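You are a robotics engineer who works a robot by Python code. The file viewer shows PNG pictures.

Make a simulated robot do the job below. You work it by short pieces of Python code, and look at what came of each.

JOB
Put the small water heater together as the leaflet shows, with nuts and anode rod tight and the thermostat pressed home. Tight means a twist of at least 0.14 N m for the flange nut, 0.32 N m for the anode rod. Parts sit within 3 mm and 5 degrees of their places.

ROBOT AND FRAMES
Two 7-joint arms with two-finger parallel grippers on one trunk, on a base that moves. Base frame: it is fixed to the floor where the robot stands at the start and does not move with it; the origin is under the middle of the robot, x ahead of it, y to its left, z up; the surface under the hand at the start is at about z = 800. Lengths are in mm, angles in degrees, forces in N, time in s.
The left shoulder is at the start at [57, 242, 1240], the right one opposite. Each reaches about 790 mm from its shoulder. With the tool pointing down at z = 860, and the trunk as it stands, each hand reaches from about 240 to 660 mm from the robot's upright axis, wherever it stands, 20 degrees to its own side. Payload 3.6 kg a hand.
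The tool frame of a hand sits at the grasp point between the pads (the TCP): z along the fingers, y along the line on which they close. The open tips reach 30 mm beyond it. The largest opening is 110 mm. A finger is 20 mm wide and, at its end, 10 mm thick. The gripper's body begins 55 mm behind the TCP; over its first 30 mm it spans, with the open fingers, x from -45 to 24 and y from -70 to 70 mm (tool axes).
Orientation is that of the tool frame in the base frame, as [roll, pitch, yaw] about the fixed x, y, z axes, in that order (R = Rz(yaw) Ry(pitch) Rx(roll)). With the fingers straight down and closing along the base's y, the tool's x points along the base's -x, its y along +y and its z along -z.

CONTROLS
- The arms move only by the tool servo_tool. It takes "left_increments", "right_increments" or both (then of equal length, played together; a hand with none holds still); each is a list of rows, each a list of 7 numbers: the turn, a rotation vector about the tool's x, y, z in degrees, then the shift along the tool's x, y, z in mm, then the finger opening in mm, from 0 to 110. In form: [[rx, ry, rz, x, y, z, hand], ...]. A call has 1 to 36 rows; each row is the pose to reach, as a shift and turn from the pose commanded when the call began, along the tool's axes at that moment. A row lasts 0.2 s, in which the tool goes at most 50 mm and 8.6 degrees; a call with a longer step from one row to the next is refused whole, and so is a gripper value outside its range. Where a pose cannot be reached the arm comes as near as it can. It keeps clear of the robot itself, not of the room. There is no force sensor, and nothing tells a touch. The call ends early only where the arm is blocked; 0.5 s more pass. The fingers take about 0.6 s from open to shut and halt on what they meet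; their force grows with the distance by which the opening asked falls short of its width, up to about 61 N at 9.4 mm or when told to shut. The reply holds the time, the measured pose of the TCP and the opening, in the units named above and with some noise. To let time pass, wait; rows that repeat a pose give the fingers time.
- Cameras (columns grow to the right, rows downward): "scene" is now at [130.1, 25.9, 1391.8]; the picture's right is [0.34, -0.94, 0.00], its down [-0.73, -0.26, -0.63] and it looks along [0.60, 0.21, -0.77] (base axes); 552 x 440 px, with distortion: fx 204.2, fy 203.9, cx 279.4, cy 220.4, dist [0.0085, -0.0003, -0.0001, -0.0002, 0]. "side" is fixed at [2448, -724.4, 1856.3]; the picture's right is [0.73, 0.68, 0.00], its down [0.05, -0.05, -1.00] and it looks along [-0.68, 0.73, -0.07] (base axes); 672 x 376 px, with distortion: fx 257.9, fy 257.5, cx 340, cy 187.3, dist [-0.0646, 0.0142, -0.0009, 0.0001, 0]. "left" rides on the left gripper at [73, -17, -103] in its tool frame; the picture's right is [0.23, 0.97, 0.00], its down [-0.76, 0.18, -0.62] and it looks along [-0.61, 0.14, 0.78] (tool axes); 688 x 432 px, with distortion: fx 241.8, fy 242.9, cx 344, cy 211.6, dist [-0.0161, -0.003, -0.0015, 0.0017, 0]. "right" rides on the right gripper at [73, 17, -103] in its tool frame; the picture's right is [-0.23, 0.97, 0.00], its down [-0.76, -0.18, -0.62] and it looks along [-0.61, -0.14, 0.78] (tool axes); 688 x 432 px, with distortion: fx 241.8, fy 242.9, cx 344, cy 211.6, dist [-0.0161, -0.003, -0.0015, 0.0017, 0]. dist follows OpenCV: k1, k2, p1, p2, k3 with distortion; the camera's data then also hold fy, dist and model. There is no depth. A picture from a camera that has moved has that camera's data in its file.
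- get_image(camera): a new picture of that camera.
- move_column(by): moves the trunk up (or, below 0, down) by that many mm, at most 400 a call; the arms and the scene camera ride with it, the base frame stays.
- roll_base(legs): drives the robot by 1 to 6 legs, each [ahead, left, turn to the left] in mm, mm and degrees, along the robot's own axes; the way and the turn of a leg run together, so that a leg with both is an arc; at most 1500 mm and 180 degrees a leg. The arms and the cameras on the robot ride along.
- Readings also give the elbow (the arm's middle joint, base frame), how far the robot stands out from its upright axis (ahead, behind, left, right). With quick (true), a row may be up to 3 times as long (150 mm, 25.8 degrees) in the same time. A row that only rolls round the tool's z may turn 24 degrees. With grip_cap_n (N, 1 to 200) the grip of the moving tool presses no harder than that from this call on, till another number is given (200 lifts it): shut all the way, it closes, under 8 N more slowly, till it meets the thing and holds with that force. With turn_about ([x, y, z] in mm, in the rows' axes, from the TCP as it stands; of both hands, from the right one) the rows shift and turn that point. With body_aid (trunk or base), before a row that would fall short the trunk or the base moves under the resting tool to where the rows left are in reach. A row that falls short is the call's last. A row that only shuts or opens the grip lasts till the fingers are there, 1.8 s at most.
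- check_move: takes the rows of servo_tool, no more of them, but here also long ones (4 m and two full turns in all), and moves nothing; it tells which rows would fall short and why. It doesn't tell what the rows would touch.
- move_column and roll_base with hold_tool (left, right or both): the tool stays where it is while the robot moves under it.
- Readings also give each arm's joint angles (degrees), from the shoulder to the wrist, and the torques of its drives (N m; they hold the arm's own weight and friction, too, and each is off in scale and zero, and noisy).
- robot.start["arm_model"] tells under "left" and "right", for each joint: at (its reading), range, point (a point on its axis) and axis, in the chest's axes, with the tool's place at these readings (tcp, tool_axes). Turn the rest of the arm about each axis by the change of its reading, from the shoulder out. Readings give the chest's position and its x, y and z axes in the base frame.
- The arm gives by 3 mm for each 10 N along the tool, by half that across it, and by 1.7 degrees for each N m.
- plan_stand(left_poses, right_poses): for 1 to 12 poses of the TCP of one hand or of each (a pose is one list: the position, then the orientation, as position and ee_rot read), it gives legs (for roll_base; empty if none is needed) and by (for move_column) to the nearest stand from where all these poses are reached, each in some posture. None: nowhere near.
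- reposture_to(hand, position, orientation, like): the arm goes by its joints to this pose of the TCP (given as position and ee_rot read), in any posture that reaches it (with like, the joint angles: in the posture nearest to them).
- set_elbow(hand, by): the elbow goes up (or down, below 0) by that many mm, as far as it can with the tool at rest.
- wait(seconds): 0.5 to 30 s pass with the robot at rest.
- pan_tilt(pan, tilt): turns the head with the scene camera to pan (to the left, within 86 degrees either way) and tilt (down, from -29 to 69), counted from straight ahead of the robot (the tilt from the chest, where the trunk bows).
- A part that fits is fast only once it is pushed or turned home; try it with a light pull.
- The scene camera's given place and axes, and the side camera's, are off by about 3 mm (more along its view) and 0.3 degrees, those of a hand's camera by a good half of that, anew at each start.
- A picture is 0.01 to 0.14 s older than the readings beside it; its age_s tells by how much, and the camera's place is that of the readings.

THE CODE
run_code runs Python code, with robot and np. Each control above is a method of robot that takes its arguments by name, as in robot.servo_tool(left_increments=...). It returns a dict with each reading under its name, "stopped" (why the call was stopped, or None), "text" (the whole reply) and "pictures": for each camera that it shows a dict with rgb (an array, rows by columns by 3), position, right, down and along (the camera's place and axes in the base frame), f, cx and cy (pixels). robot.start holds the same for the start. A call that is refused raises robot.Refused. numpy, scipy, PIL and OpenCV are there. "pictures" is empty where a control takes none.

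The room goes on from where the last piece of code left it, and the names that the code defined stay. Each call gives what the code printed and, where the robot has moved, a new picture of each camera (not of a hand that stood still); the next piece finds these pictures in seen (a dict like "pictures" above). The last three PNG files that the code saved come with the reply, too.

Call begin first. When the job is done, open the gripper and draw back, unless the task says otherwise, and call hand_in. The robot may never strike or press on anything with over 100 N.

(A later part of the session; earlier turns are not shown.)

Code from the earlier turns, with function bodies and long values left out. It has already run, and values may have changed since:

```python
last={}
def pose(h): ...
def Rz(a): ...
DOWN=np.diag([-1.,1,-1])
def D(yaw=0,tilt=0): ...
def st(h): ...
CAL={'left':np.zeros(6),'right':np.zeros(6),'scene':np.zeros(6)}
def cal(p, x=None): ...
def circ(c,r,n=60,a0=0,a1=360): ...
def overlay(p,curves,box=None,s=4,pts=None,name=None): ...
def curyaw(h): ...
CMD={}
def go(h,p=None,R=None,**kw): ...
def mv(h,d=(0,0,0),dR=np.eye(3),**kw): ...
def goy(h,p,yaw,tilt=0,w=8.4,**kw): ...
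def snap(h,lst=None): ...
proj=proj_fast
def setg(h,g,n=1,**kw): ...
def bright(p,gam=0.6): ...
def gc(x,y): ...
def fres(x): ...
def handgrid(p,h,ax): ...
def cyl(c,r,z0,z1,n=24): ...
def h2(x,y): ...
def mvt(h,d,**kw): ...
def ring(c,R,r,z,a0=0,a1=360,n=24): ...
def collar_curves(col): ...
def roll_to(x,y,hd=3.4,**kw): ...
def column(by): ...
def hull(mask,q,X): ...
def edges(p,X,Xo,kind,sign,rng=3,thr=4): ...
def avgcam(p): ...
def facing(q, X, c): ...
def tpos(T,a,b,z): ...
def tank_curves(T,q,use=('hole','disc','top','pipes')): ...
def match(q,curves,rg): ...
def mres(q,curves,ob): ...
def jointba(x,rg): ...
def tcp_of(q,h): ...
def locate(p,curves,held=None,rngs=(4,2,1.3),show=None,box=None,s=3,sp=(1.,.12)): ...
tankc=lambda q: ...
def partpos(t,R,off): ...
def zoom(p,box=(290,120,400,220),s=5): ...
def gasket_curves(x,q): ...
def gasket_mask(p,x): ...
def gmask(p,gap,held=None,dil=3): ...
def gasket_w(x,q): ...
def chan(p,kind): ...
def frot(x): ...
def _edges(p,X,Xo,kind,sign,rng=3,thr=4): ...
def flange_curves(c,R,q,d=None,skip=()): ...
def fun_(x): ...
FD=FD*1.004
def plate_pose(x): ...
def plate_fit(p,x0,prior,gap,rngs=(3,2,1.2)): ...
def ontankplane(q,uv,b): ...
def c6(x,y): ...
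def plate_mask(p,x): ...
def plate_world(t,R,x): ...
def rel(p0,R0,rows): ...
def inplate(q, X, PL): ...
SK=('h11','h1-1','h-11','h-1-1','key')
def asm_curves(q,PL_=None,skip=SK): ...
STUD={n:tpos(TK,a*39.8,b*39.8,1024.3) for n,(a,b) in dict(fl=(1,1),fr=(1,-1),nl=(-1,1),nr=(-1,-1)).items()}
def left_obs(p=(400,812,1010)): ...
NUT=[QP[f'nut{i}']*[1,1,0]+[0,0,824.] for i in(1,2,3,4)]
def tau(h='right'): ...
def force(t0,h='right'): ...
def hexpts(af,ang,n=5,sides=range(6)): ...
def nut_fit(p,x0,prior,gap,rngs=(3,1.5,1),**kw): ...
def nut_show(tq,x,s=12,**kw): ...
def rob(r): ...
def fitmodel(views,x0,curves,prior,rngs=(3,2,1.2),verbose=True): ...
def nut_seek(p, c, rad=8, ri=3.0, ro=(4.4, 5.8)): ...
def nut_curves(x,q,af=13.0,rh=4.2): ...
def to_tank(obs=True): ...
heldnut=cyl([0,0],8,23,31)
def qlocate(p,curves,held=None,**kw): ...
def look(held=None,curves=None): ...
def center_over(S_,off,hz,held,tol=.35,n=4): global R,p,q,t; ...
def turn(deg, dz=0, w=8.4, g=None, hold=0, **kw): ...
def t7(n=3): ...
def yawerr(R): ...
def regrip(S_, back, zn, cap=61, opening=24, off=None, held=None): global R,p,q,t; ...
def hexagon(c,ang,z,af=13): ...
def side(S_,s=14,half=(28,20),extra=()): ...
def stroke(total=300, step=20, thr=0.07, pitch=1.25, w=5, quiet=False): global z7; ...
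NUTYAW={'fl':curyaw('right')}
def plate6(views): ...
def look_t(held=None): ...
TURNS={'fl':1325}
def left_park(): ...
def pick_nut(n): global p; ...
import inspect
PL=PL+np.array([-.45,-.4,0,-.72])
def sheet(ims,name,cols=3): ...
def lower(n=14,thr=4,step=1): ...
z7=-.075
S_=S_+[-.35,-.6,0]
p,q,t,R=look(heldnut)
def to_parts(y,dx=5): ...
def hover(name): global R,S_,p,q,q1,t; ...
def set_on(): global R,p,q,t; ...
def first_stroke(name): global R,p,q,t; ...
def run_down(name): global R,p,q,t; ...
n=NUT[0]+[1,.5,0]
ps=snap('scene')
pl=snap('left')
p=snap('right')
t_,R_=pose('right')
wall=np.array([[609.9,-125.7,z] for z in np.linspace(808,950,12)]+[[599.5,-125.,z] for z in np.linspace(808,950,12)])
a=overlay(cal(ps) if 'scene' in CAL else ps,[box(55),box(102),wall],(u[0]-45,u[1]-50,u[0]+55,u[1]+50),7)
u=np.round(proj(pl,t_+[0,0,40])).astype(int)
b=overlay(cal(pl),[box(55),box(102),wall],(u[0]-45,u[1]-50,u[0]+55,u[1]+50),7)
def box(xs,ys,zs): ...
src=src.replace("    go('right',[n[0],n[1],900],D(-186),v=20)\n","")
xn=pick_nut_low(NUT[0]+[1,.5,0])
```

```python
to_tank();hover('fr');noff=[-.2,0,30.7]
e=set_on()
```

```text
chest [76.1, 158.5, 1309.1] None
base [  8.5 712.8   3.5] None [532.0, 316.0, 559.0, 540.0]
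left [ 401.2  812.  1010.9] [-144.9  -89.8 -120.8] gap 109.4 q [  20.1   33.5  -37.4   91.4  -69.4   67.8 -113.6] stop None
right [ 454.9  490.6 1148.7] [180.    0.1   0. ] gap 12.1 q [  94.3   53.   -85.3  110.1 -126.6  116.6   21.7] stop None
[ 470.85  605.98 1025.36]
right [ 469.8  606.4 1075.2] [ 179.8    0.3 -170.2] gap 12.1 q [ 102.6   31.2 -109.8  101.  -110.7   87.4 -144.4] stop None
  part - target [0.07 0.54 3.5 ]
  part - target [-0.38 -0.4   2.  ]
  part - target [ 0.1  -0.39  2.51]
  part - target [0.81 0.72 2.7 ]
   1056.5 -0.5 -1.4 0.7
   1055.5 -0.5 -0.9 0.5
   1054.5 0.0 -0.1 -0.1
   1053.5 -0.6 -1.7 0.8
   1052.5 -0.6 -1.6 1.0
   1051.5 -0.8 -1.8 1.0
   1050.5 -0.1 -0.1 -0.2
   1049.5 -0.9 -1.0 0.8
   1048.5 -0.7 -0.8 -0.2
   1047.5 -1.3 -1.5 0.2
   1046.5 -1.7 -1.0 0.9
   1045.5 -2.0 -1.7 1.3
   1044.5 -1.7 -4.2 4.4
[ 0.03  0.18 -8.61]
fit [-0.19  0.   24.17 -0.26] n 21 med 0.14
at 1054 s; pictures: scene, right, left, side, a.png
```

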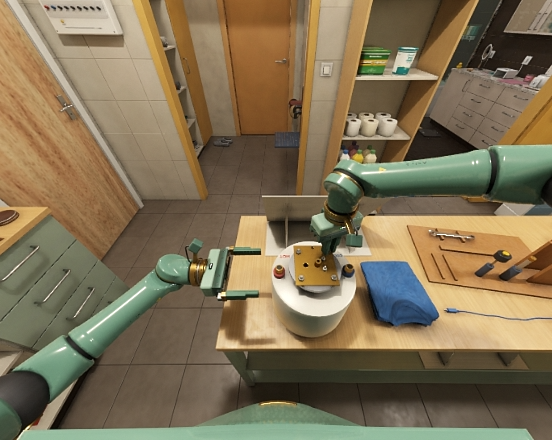

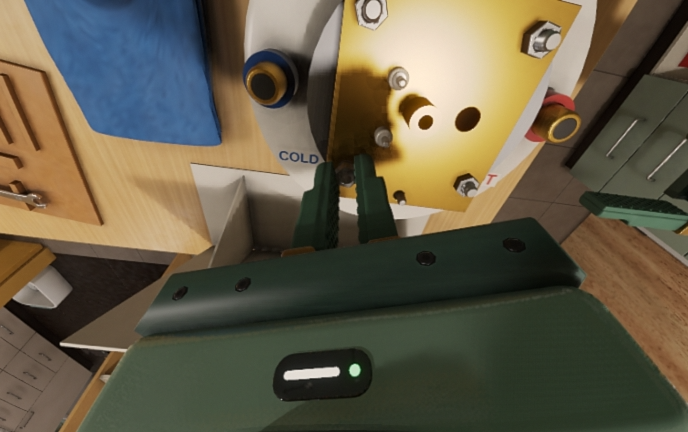

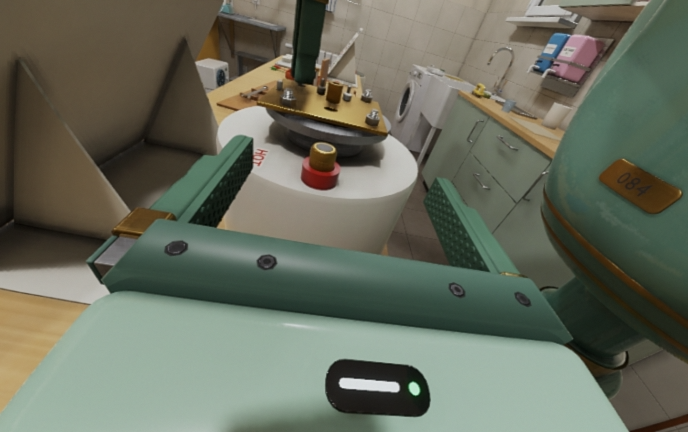

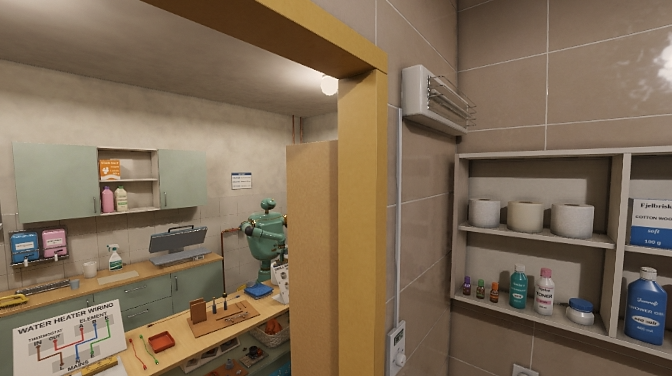

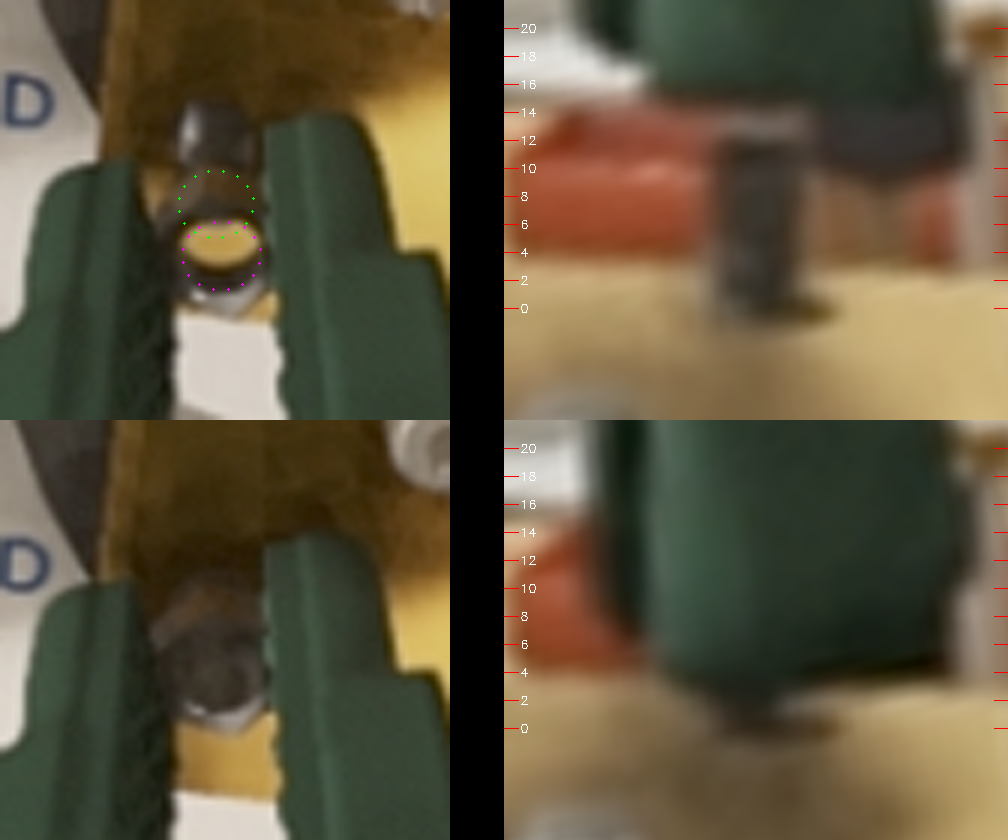

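```python
regrip.__defaults__=(61,21,None,None)
F,a_,b_=first_stroke('fr');assert F[2]<-6 and abs(a_[2]-b_[2])<1
def run_down(name):
    global p,q,t,R
    ims=[]
    for zn in (1015.3,1014.6,1014.6):
        regrip(S_,300,zn,30)
        assert 11<last['right_finger_gap']<13
        tot,tt=stroke(300,60 if zn>1015 else 30,thr=.08,w=8.4);TURNS[name]+=tot
        p,q,t,R=look(heldnut);print(partpos(t,R,noff)-S_);ims.append(side(S_))
        if tot<300: break
    NUTYAW[name]=curyaw('right');print(TURNS,NUTYAW)
    setg('right',21,2);mv('right',(0,0,45),v=12,free=False);ims.append(side(S_));goy('right',None,-177);st('right');sheet(ims,'b.png',2)
run_down('fr')
```

```text
turned 300 torques [np.float64(0.02), np.float64(0.03), np.float64(0.04), np.float64(0.02), np.float64(0.02)] gap 12.1 z 1045.8 lag -0.35
right [ 472.3  605.1 1045.8] [-179.9    0.1  -95.4] gap 12.1 q [  73.6   32.1  -76.8   99.4 -145.2  116.5  124.5] stop None
[  0.2    0.14 -10.18]
pull [ 0.94  1.6  -9.99]
[  0.22   0.05 -10.09]
  regrip error [ 0.17 -0.2   0.37]
  gap 12.2
  turned 300 torques [np.float64(-0.03), np.float64(0.02), np.float64(0.03), np.float64(-0.04), np.float64(0.02)] gap 12.5 z 1043.1 lag -0.05
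[  0.22   0.48 -11.99]
  regrip error [-0.04 -0.15  0.37]
  gap 12.3
  turned 300 torques [np.float64(-0.04), np.float64(0.0), np.float64(0.0), np.float64(0.02), np.float64(0.02), np.float64(0.03), np.float64(-0.01), np.float64(0.03), np.float64(0.03), np.float64(0.04)] gap 12.3 z 1043.2 lag -0.15
[  0.22  -0.   -12.75]
  regrip error [0.11 0.32 0.19]
  gap 12.2
  turned 300 torques [np.float64(0.04), np.float64(-0.01), np.float64(-0.01), np.float64(0.02), np.float64(0.02), np.float64(0.02), np.float64(0.02), np.float64(0.0), np.float64(-0.02), np.float64(0.0)] gap 12.3 z 1043.3 lag 0.05
[  0.27   0.32 -12.12]
{'fl': 1325, 'nr': 1200, 'nl': 1200, 'fr': 1200} {'fl': np.float64(-55.10069814268856), 'nr': np.float64(-275.1979056027718), 'nl': np.float64(-274.90104720499437), 'fr': np.float64(-275.0003490654959)}
right [ 470.6  604.9 1088.3] [-179.9    0.1    3.3] gap 21.3 q [  89.8   33.5  -91.8  100.6 -126.5  105.1   34.2] stop None
at 1130 s; pictures: scene, right, left, side, a.png, b.png
```

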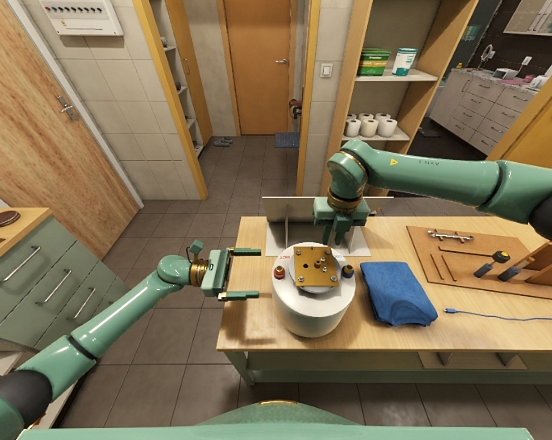

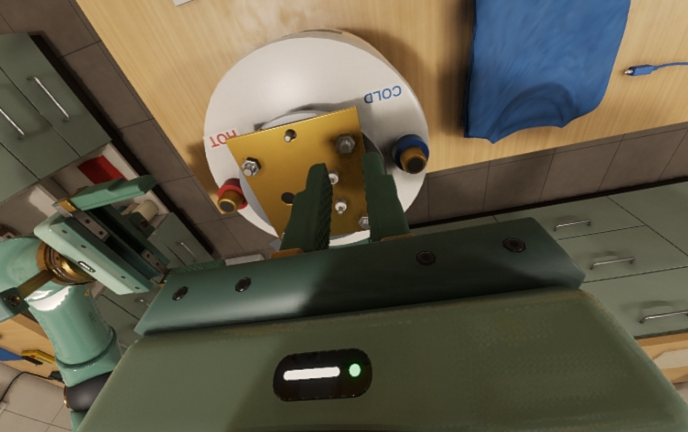

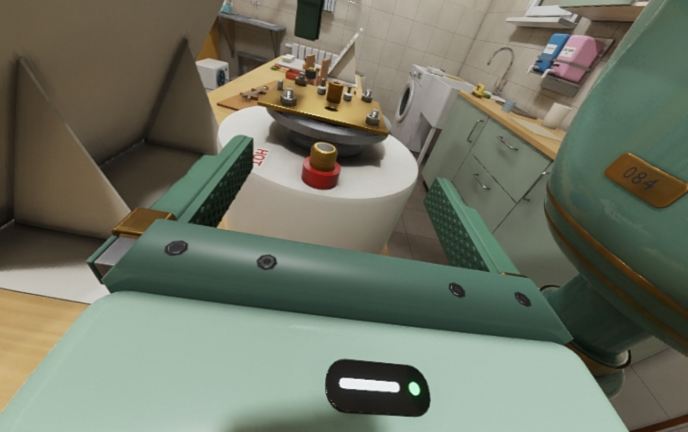

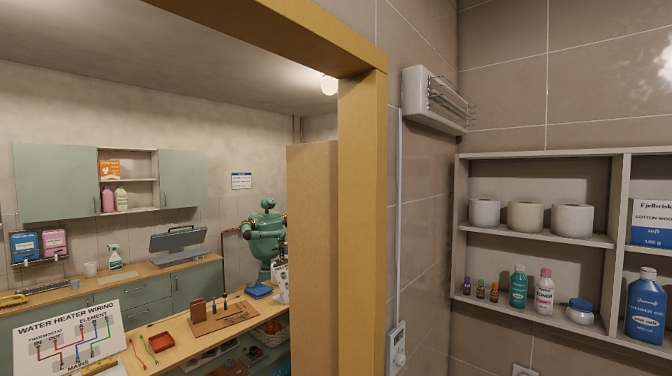

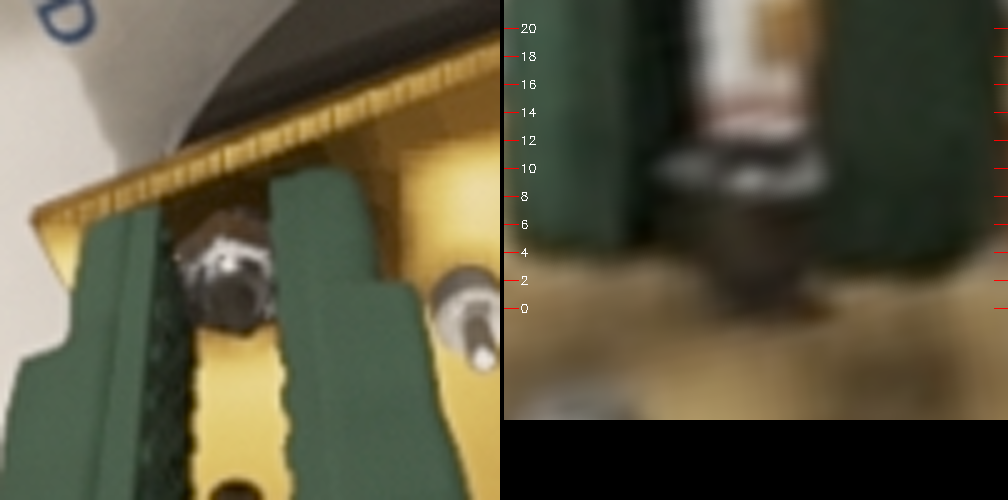

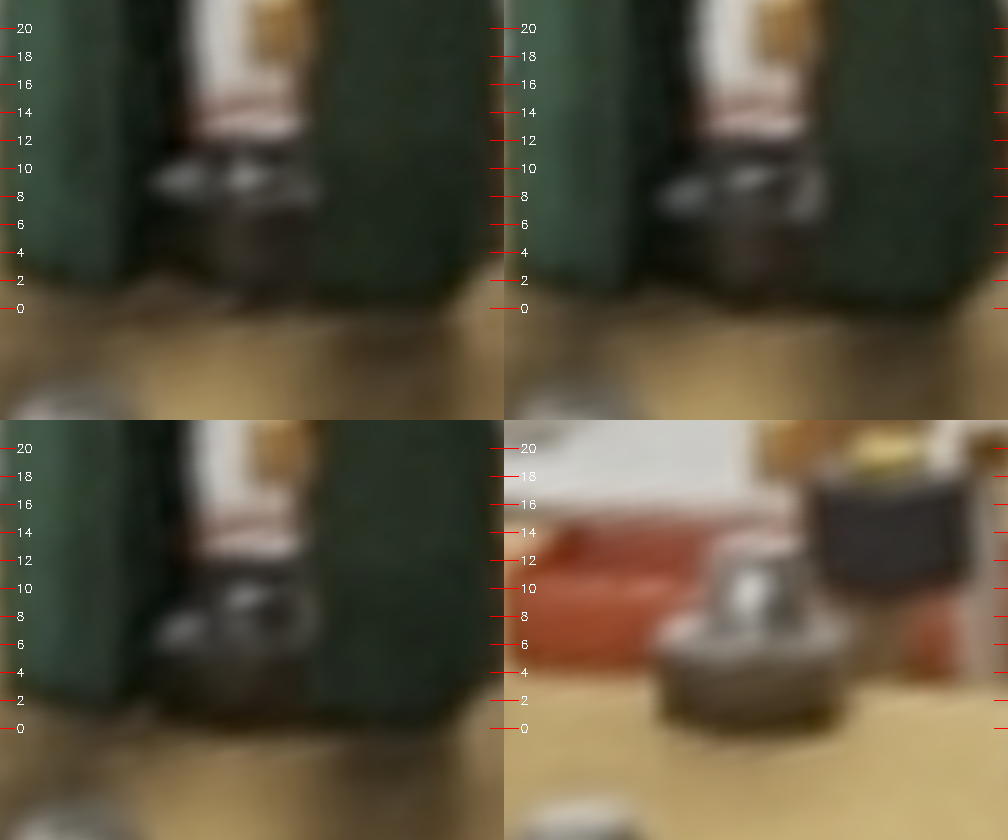

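```python
def visit(name,maxdeg,thr,step=20,cap=61,zn=1014.2,y0=-35):
    global S_,p,q,t,R
    S_=np.array(STUD[name]);print(name)
    yw=NUTYAW[name]+60*round((y0-NUTYAW[name])/60)
    assert CMD['right'][0][2]>1070
    goy('right',[S_[0],S_[1],1075],yw)
    go('right',[S_[0],S_[1],1060],v=8);p,q,t,R=look(heldnut)
    e=S_+[0,0,3]-partpos(t,R,[0,0,30.7]);mv('right',np.r_[e[:2],e[2]-8],v=4,free=False)
    im=regrip(S_,0,zn,cap)
    assert 9.5<last['right_finger_gap']<13
    t0=t7(2)-z7;print('  t7 at grip %.3f'%t0)
    tot,tt=stroke(maxdeg,step,thr=thr,w=5);TURNS[name]+=tot;NUTYAW[name]=curyaw('right')
    im2=zoom(snap('right'),(320,140,372,200),7)
    setg('right',21,2);im3=zoom(snap('right'),(320,140,372,200),7);mv('right',(0,0,35),v=12,free=False)
    return [im,im2,im3]
ims=[]
for nm in ('fr','nl','nr'): ims+=visit(nm,140,.09)
print(TURNS);sheet(ims,'a.png',3)
```

```text
fr
  regrip error [-0.33  0.19 -0.27]
  gap 11.9
  t7 at grip 0.020
  turned 140 torques [np.float64(0.04), np.float64(0.0), np.float64(0.0), np.float64(0.03), np.float64(0.03), np.float64(0.02), np.float64(0.04)] gap 11.9 z 1043.8 lag 0.20
nl
  regrip error [ 0.13 -0.15 -0.08]
  gap 11.7
  t7 at grip -0.005
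  turned 140 torques [np.float64(0.02), np.float64(0.02), np.float64(0.02), np.float64(0.02), np.float64(0.02), np.float64(0.03), np.float64(0.02)] gap 11.7 z 1044.8 lag -0.20
nr
  regrip error [-0.41  0.14 -0.11]
  gap 11.8
  t7 at grip 0.015
  turned 140 torques [np.float64(0.04), np.float64(0.03), np.float64(0.03), np.float64(0.04), np.float64(0.03), np.float64(0.03), np.float64(0.03)] gap 11.8 z 1044.6 lag -0.00
{'fl': 1325, 'nr': 1340, 'nl': 1340, 'fr': 1340}
at 1200 s; pictures: scene, right, left, side, a.png
```

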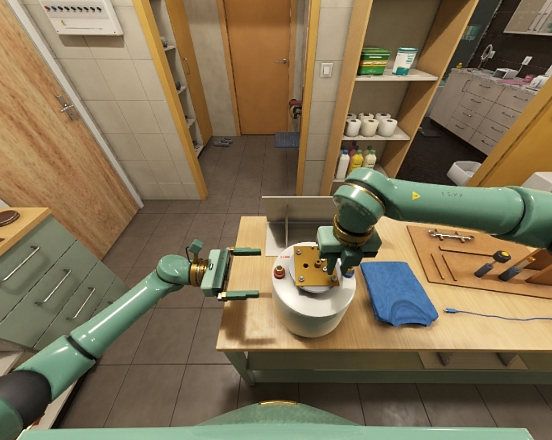

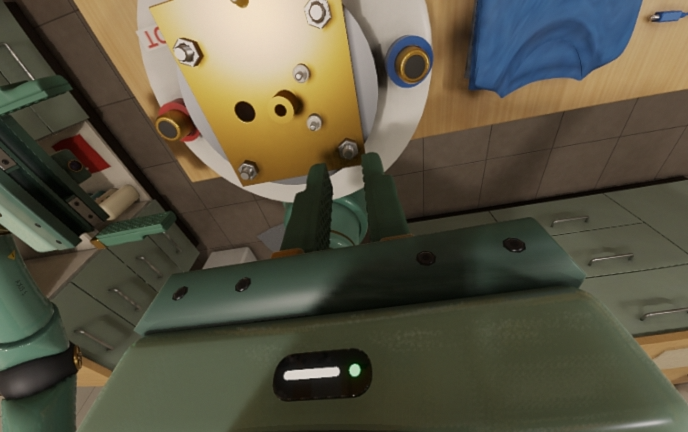

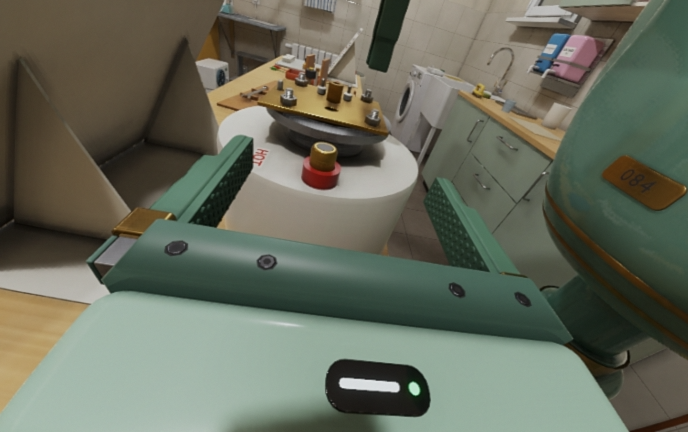

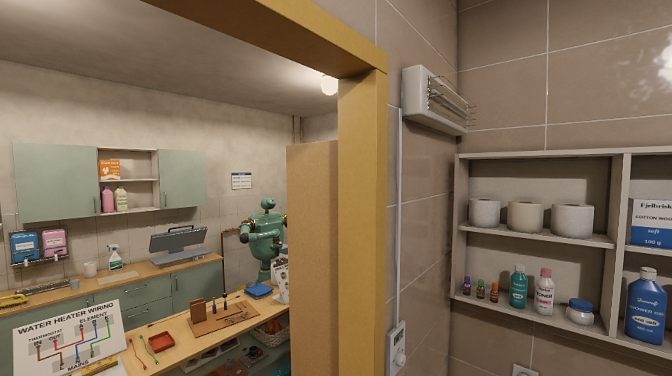

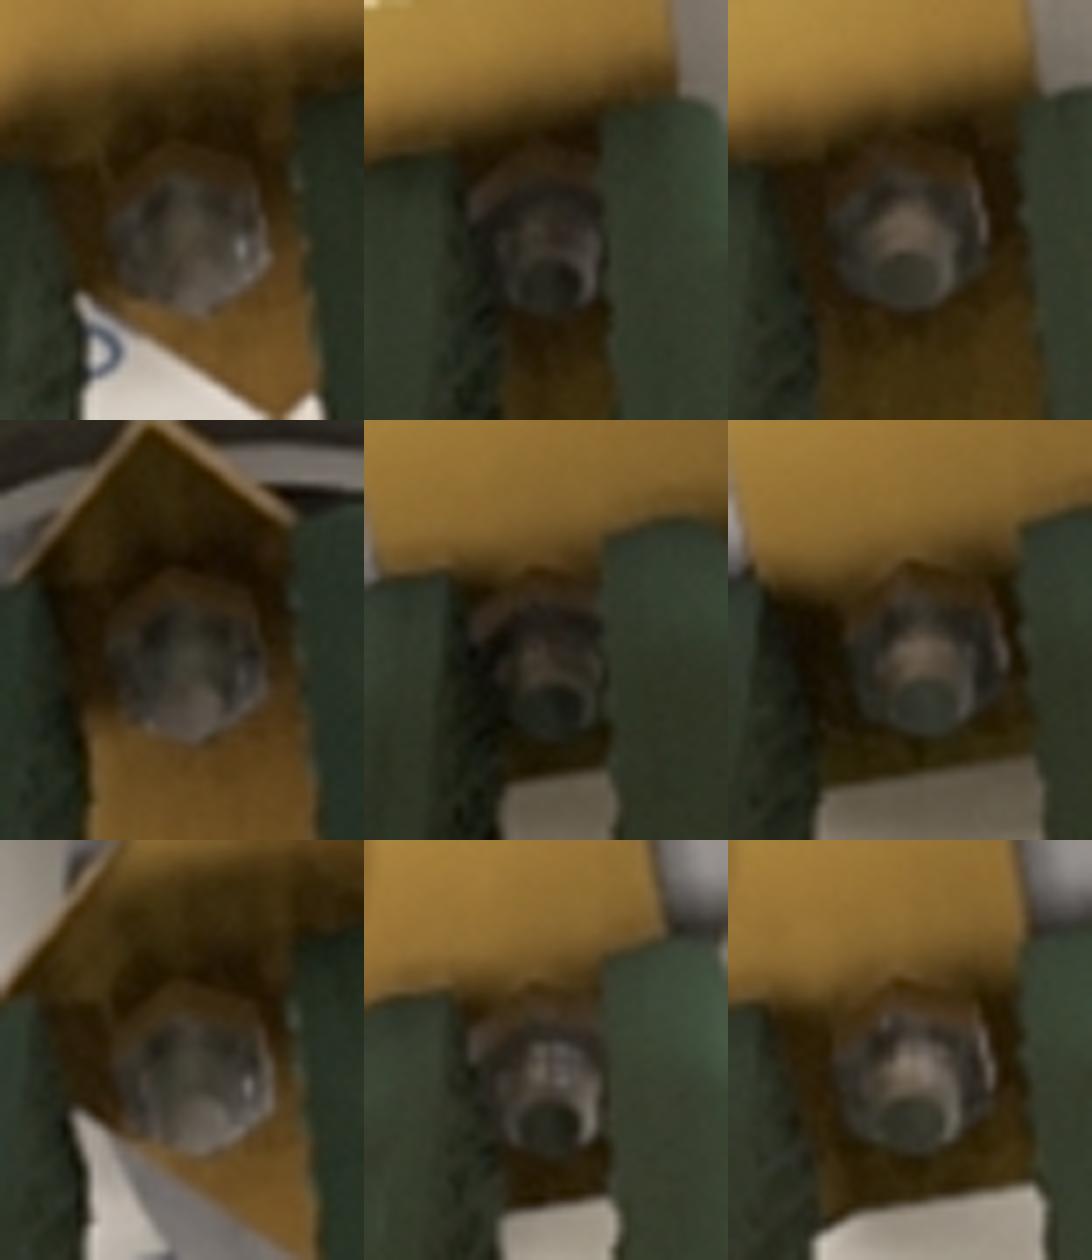

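```python
ims=[]
for nm in ('fl','nr','fr','nl'): ims+=visit(nm,1420-TURNS[nm],.12,step=16,y0=-60)[2:]
print(TURNS);sheet(ims,'a.png',4)
p,q,t,R=look_t(heldnut);pl=snap('left');ql,_,_=qlocate(pl,lambda q:asm_curves(q)[5:]);x6=plate6([q,ql])
```

```text
fl
  regrip error [-0.04 -0.51 -0.01]
  gap 11.7
  t7 at grip -0.005
  turned 95 torques [np.float64(0.02), np.float64(0.05), np.float64(0.04), np.float64(0.05), np.float64(0.02), np.float64(0.07)] gap 11.7 z 1043.6 lag -0.09
nr
  regrip error [-0.46 -0.23  0.19]
  gap 11.6
  t7 at grip -0.010
  turned 80 torques [np.float64(0.04), np.float64(0.05), np.float64(0.03), np.float64(0.05), np.float64(0.11)] gap 11.6 z 1043.3 lag 0.07
fr
  regrip error [-0.54 -0.04 -0.13]
  gap 11.8
  t7 at grip -0.025
  turned 80 torques [np.float64(0.03), np.float64(0.03), np.float64(0.02), np.float64(0.0), np.float64(0.05)] gap 11.8 z 1044.6 lag -0.27
nl
  regrip error [-0.1   0.58 -0.54]
  gap 11.8
  t7 at grip 0.025
  turned 80 torques [np.float64(0.03), np.float64(0.04), np.float64(0.02), np.float64(0.04), np.float64(0.05)] gap 11.8 z 1043.7 lag -0.09
{'fl': 1420, 'nr': 1420, 'nl': 1420, 'fr': 1420}
plate minus model [-0.05  0.64  0.48 -0.13  0.07 -0.36]
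at 1288 s; pictures: scene, right, side, a.png
```

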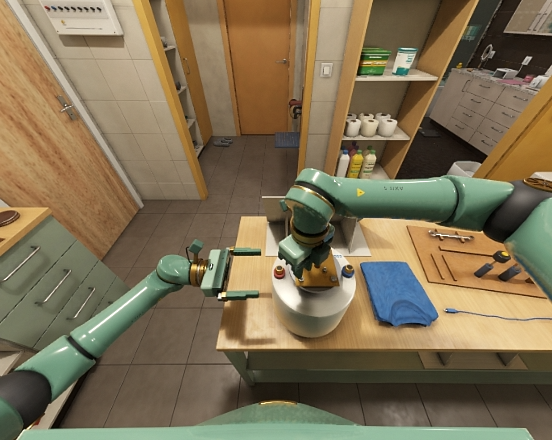

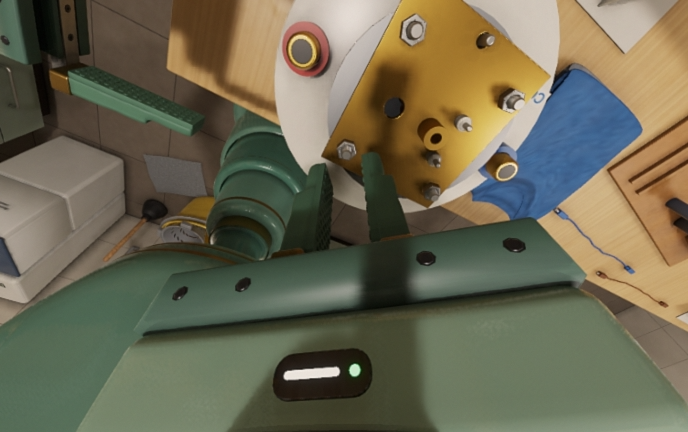

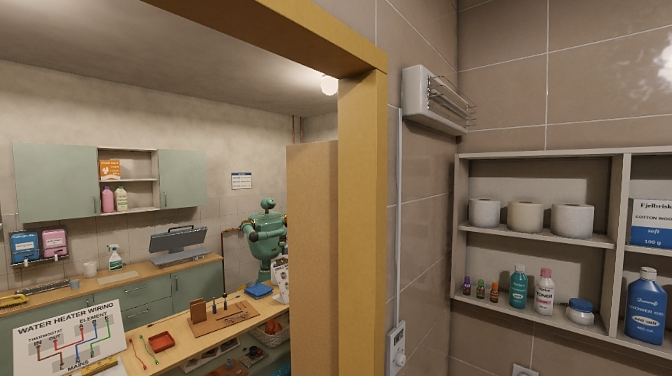

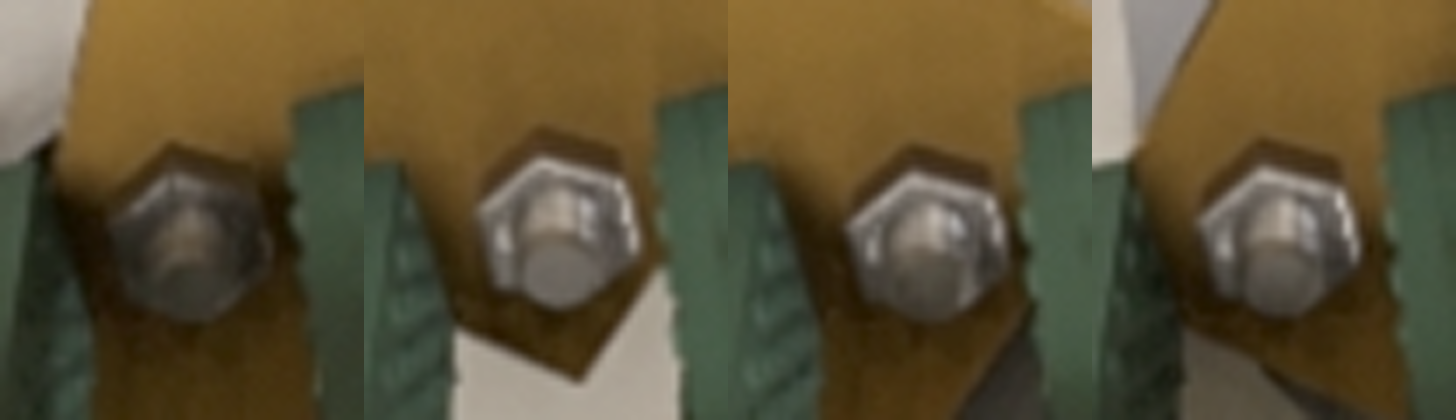

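```python
ims=[]
for nm in ('nl','fr','fl','nr'): ims+=visit(nm,60,.17,step=10,y0=-80)[2:]
print(TURNS);sheet(ims,'a.png',4)
p,q,t,R=look_t(heldnut);pl=snap('left');ql,_,_=qlocate(pl,lambda q:asm_curves(q)[5:]);x6=plate6([q,ql])
```

```text
nl
  regrip error [ 0.07 -0.62 -0.29]
  gap 11.8
  t7 at grip 0.020
  turned 40 torques [np.float64(0.06), np.float64(0.1), np.float64(0.14), np.float64(0.18)] gap 11.8 z 1043.7 lag 0.17
fr
  regrip error [-0.33 -0.25  0.13]
  gap 12.0
  t7 at grip -0.010
  turned 30 torques [np.float64(0.09), np.float64(0.13), np.float64(0.18)] gap 12.0 z 1044.0 lag 0.26
fl
  regrip error [-0.89  0.48 -0.15]
  gap 11.8
  t7 at grip -0.050
  turned 60 torques [np.float64(0.08), np.float64(0.04), np.float64(0.09), np.float64(0.11), np.float64(0.16), np.float64(0.19)] gap 11.8 z 1045.0 lag 0.23
nr
  regrip error [ 0.27 -0.06  0.02]
  gap 11.7
  t7 at grip 0.040
  turned 50 torques [np.float64(0.06), np.float64(0.09), np.float64(0.16), np.float64(0.16), np.float64(0.21)] gap 11.7 z 1045.0 lag 0.13
{'fl': 1480, 'nr': 1470, 'nl': 1460, 'fr': 1450}
plate minus model [-0.15  0.31  0.22  0.15 -0.11  0.02]
at 1371 s; pictures: scene, right, side, a.png
```

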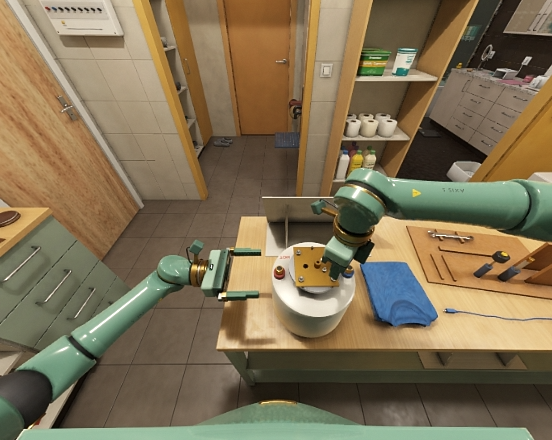

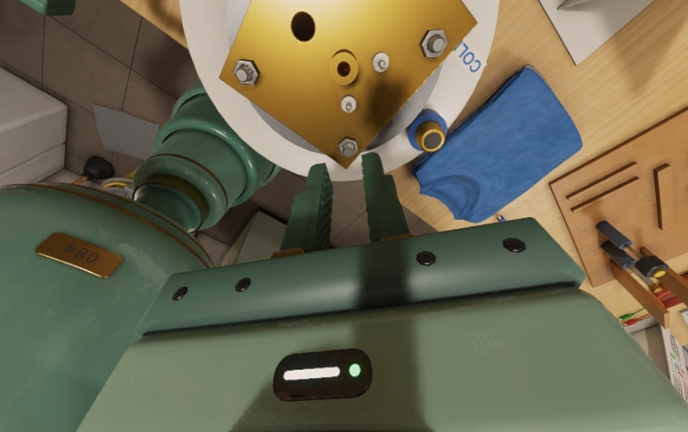

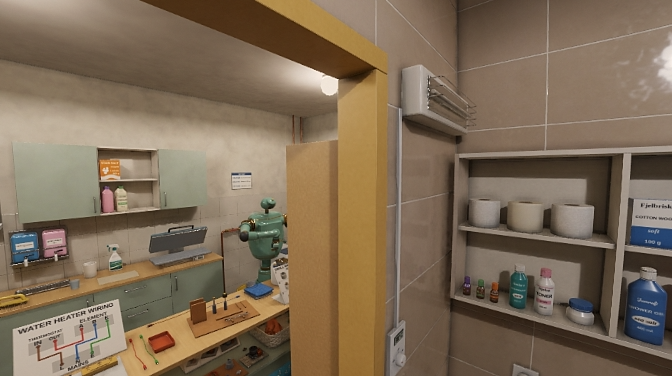

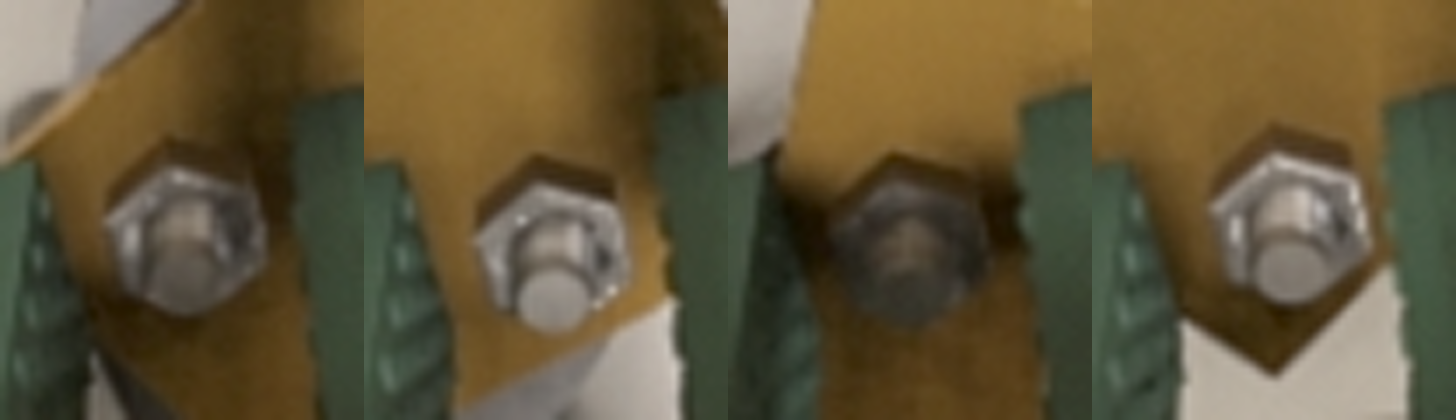

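```python
ims=[]
for nm in ('fr','nl','nr','fl'): ims+=visit(nm,60,.27,step=6,y0=-100)[2:]
print(TURNS);sheet(ims,'a.png',4)
p,q,t,R=look_t(heldnut);pl=snap('left');ql,_,_=qlocate(pl,lambda q:asm_curves(q)[5:]);x6=plate6([q,ql])
```

```text
fr
  regrip error [ 0.33  0.07 -0.4 ]
  gap 11.6
  t7 at grip -0.015
  turned 48 torques [np.float64(0.1), np.float64(0.16), np.float64(0.13), np.float64(0.19), np.float64(0.2), np.float64(0.22), np.float64(0.27), np.float64(0.29)] gap 11.6 z 1044.6 lag 0.45
nl
  regrip error [-0.14 -0.57 -0.41]
  gap 11.9
  t7 at grip -0.015
  turned 36 torques [np.float64(0.17), np.float64(0.18), np.float64(0.17), np.float64(0.26), np.float64(0.26), np.float64(0.27)] gap 11.9 z 1045.2 lag 0.61
nr
  regrip error [ 0.07  0.41 -0.55]
  gap 11.8
  t7 at grip 0.035
  turned 36 torques [np.float64(0.18), np.float64(0.21), np.float64(0.2), np.float64(0.24), np.float64(0.26), np.float64(0.28)] gap 11.8 z 1046.0 lag 0.38
fl
  regrip error [ 0.13 -0.7   0.09]
  gap 11.7
  t7 at grip -0.020
  turned 24 torques [np.float64(0.2), np.float64(0.22), np.float64(0.24), np.float64(0.28)] gap 11.8 z 1044.2 lag 0.15
{'fl': 1504, 'nr': 1506, 'nl': 1496, 'fr': 1498}
plate minus model [-0.27  0.68 -0.1  -0.06 -0.34 -0.23]
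at 1463 s; pictures: scene, right, side, a.png
```

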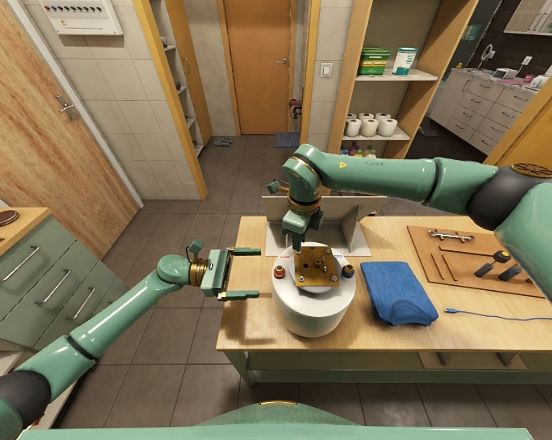

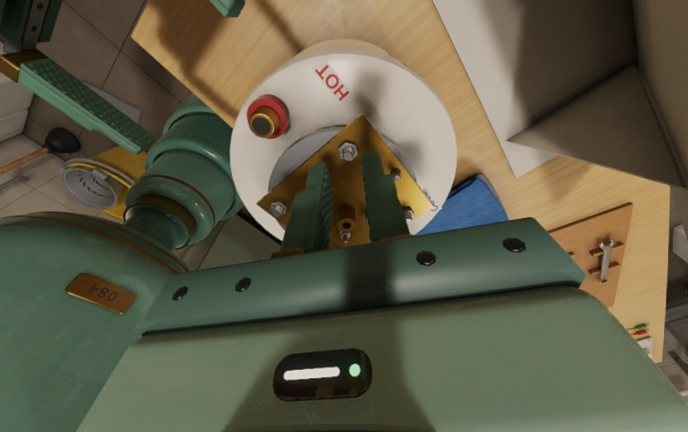

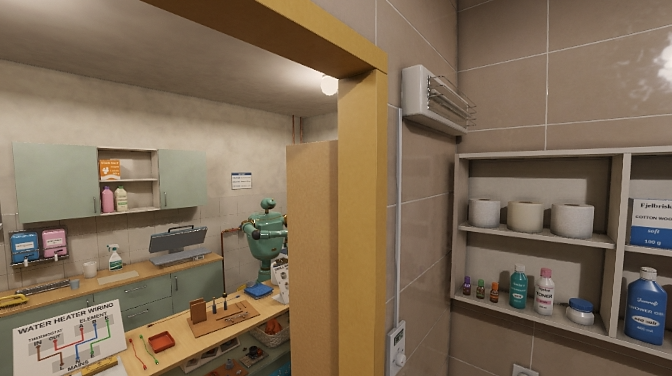

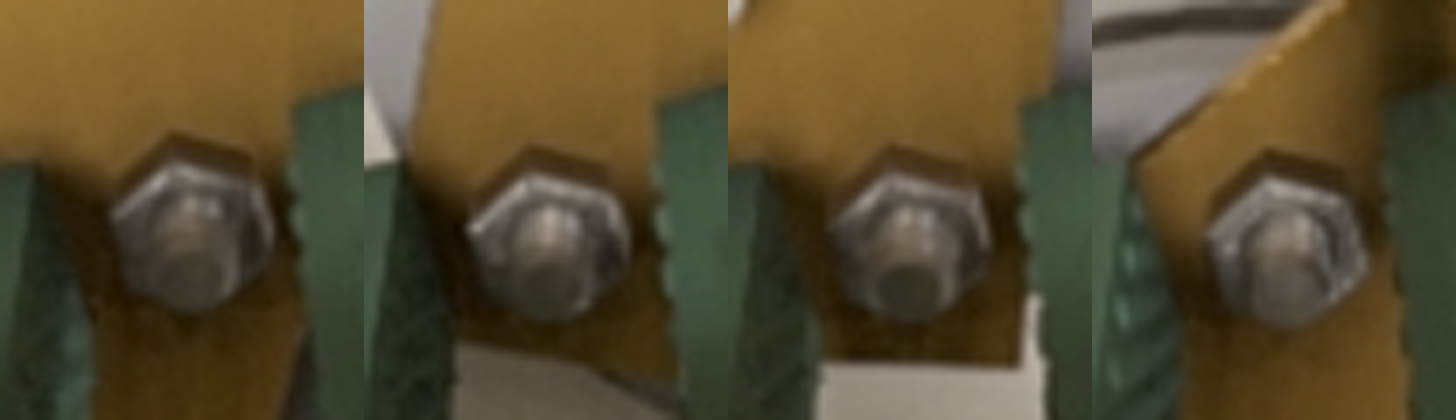

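```python
ims=[]
for nm in ('fr','nl','nr','fl'): ims+=visit(nm,30,.26,step=4,y0=-110)[2:]
print(TURNS);sheet(ims,'a.png',4)
```

```text
fr
  regrip error [-0.14 -0.61 -0.58]
  gap 11.6
  t7 at grip -0.005
  turned 4 torques [np.float64(0.3)] gap 11.6 z 1044.8 lag 0.71
nl
  regrip error [-0.16 -0.54 -0.31]
  gap 11.7
  t7 at grip 0.025
  turned 4 torques [np.float64(0.3)] gap 11.7 z 1044.7 lag 0.38
nr
  regrip error [-0.55 -0.21 -0.31]
  gap 12.0
  t7 at grip 0.010
  turned 4 torques [np.float64(0.31)] gap 12.1 z 1044.9 lag 0.18
fl
  regrip error [-0.45  0.16  0.54]
  gap 11.8
  t7 at grip 0.190
  turned 8 torques [np.float64(0.24), np.float64(0.3)] gap 11.9 z 1043.7 lag 0.36
{'fl': 1512, 'nr': 1510, 'nl': 1500, 'fr': 1502}
at 1519 s; pictures: scene, right, side, a.png
```

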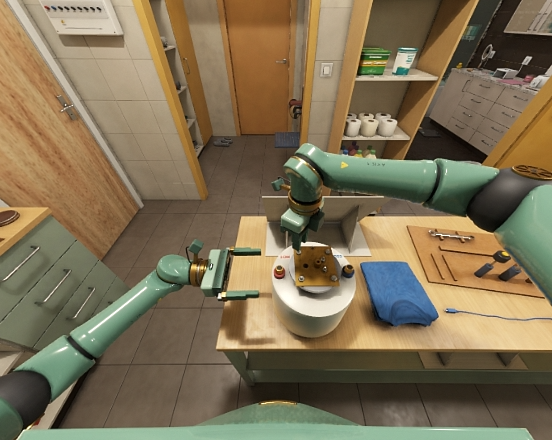

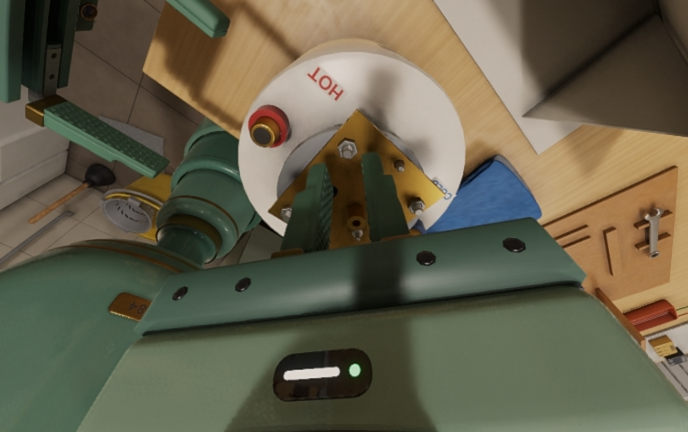

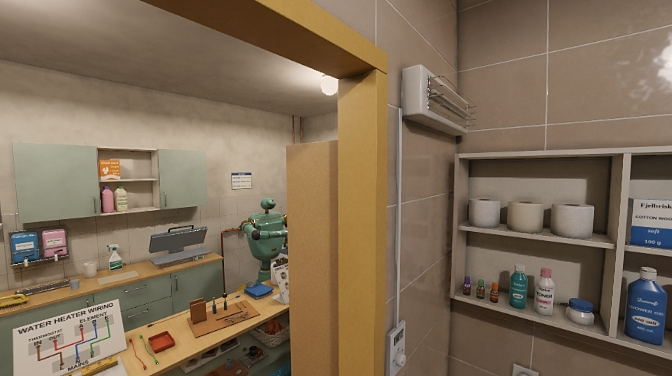

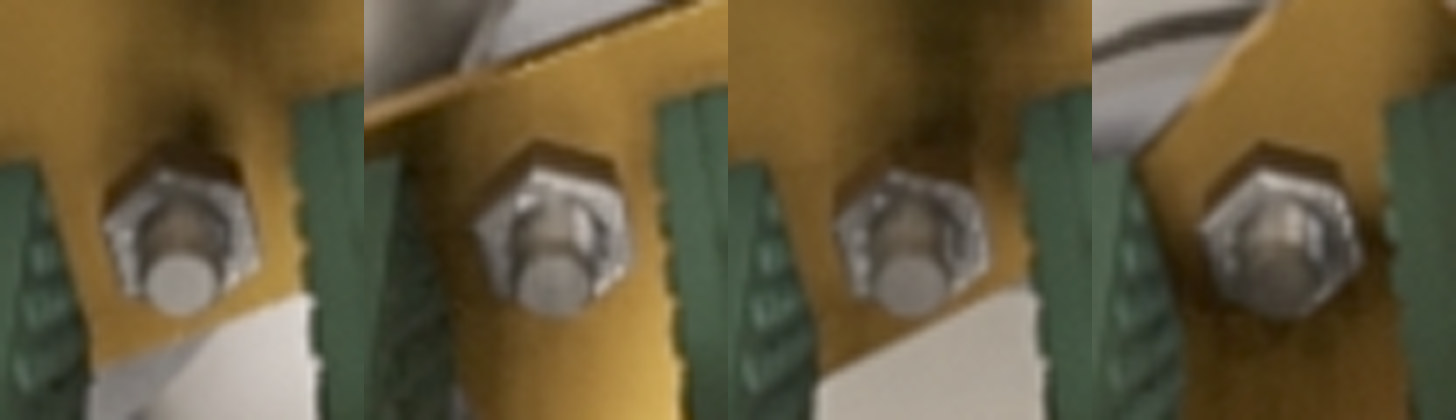

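```python
print(FD,SK)
AH=PL[:3]+Rz(PL[3])@np.array([0,FD[4],0]);print(AH)
setg('right',50,2)
V=[]
for yw,z in ((-177,1075),(-267,1075),(-90,1075),(0,1075)):
    off=Rz(yw)@DOWN@np.array([-45,0,0])
    goy('right',[AH[0]+off[0],AH[1]-15+off[1],z],yw)
    p,q,t,R=look_t(None);V.append(q)
pl=snap('left');ql,_,_=qlocate(pl,lambda q:asm_curves(q)[5:])
x6=plate6(V+[ql])
ims=[]
for q in V+[ql]:
    B_=PL[:3]+Rz(PL[3])@np.array([0,-6,0]);u=np.round(proj(q,(AH+B_)/2+[0,0,5])).astype(int)
    ims.append(overlay(bright(q,.75),[circ(AH,FD[5],24),circ(B_+[0,0,18],8,24),circ(B_+[0,0,18],3.5,12)],(max(u[0]-50,0),max(u[1]-45,0),u[0]+50,u[1]+45),5))
sheet(ims,'a.png',3)
```

```text
[ 39.76   4.99  55.19   3.91  23.8    6.9  -55.35  62.81  52.45   3.51] ('h11', 'h1-1', 'h-11', 'h-1-1', 'key')
[ 426.66  666.77 1012.54]
plate minus model [-0.22  0.11 -0.03 -0.03 -0.03 -0.18]
at 1534 s; pictures: scene, right, side, a.png
```

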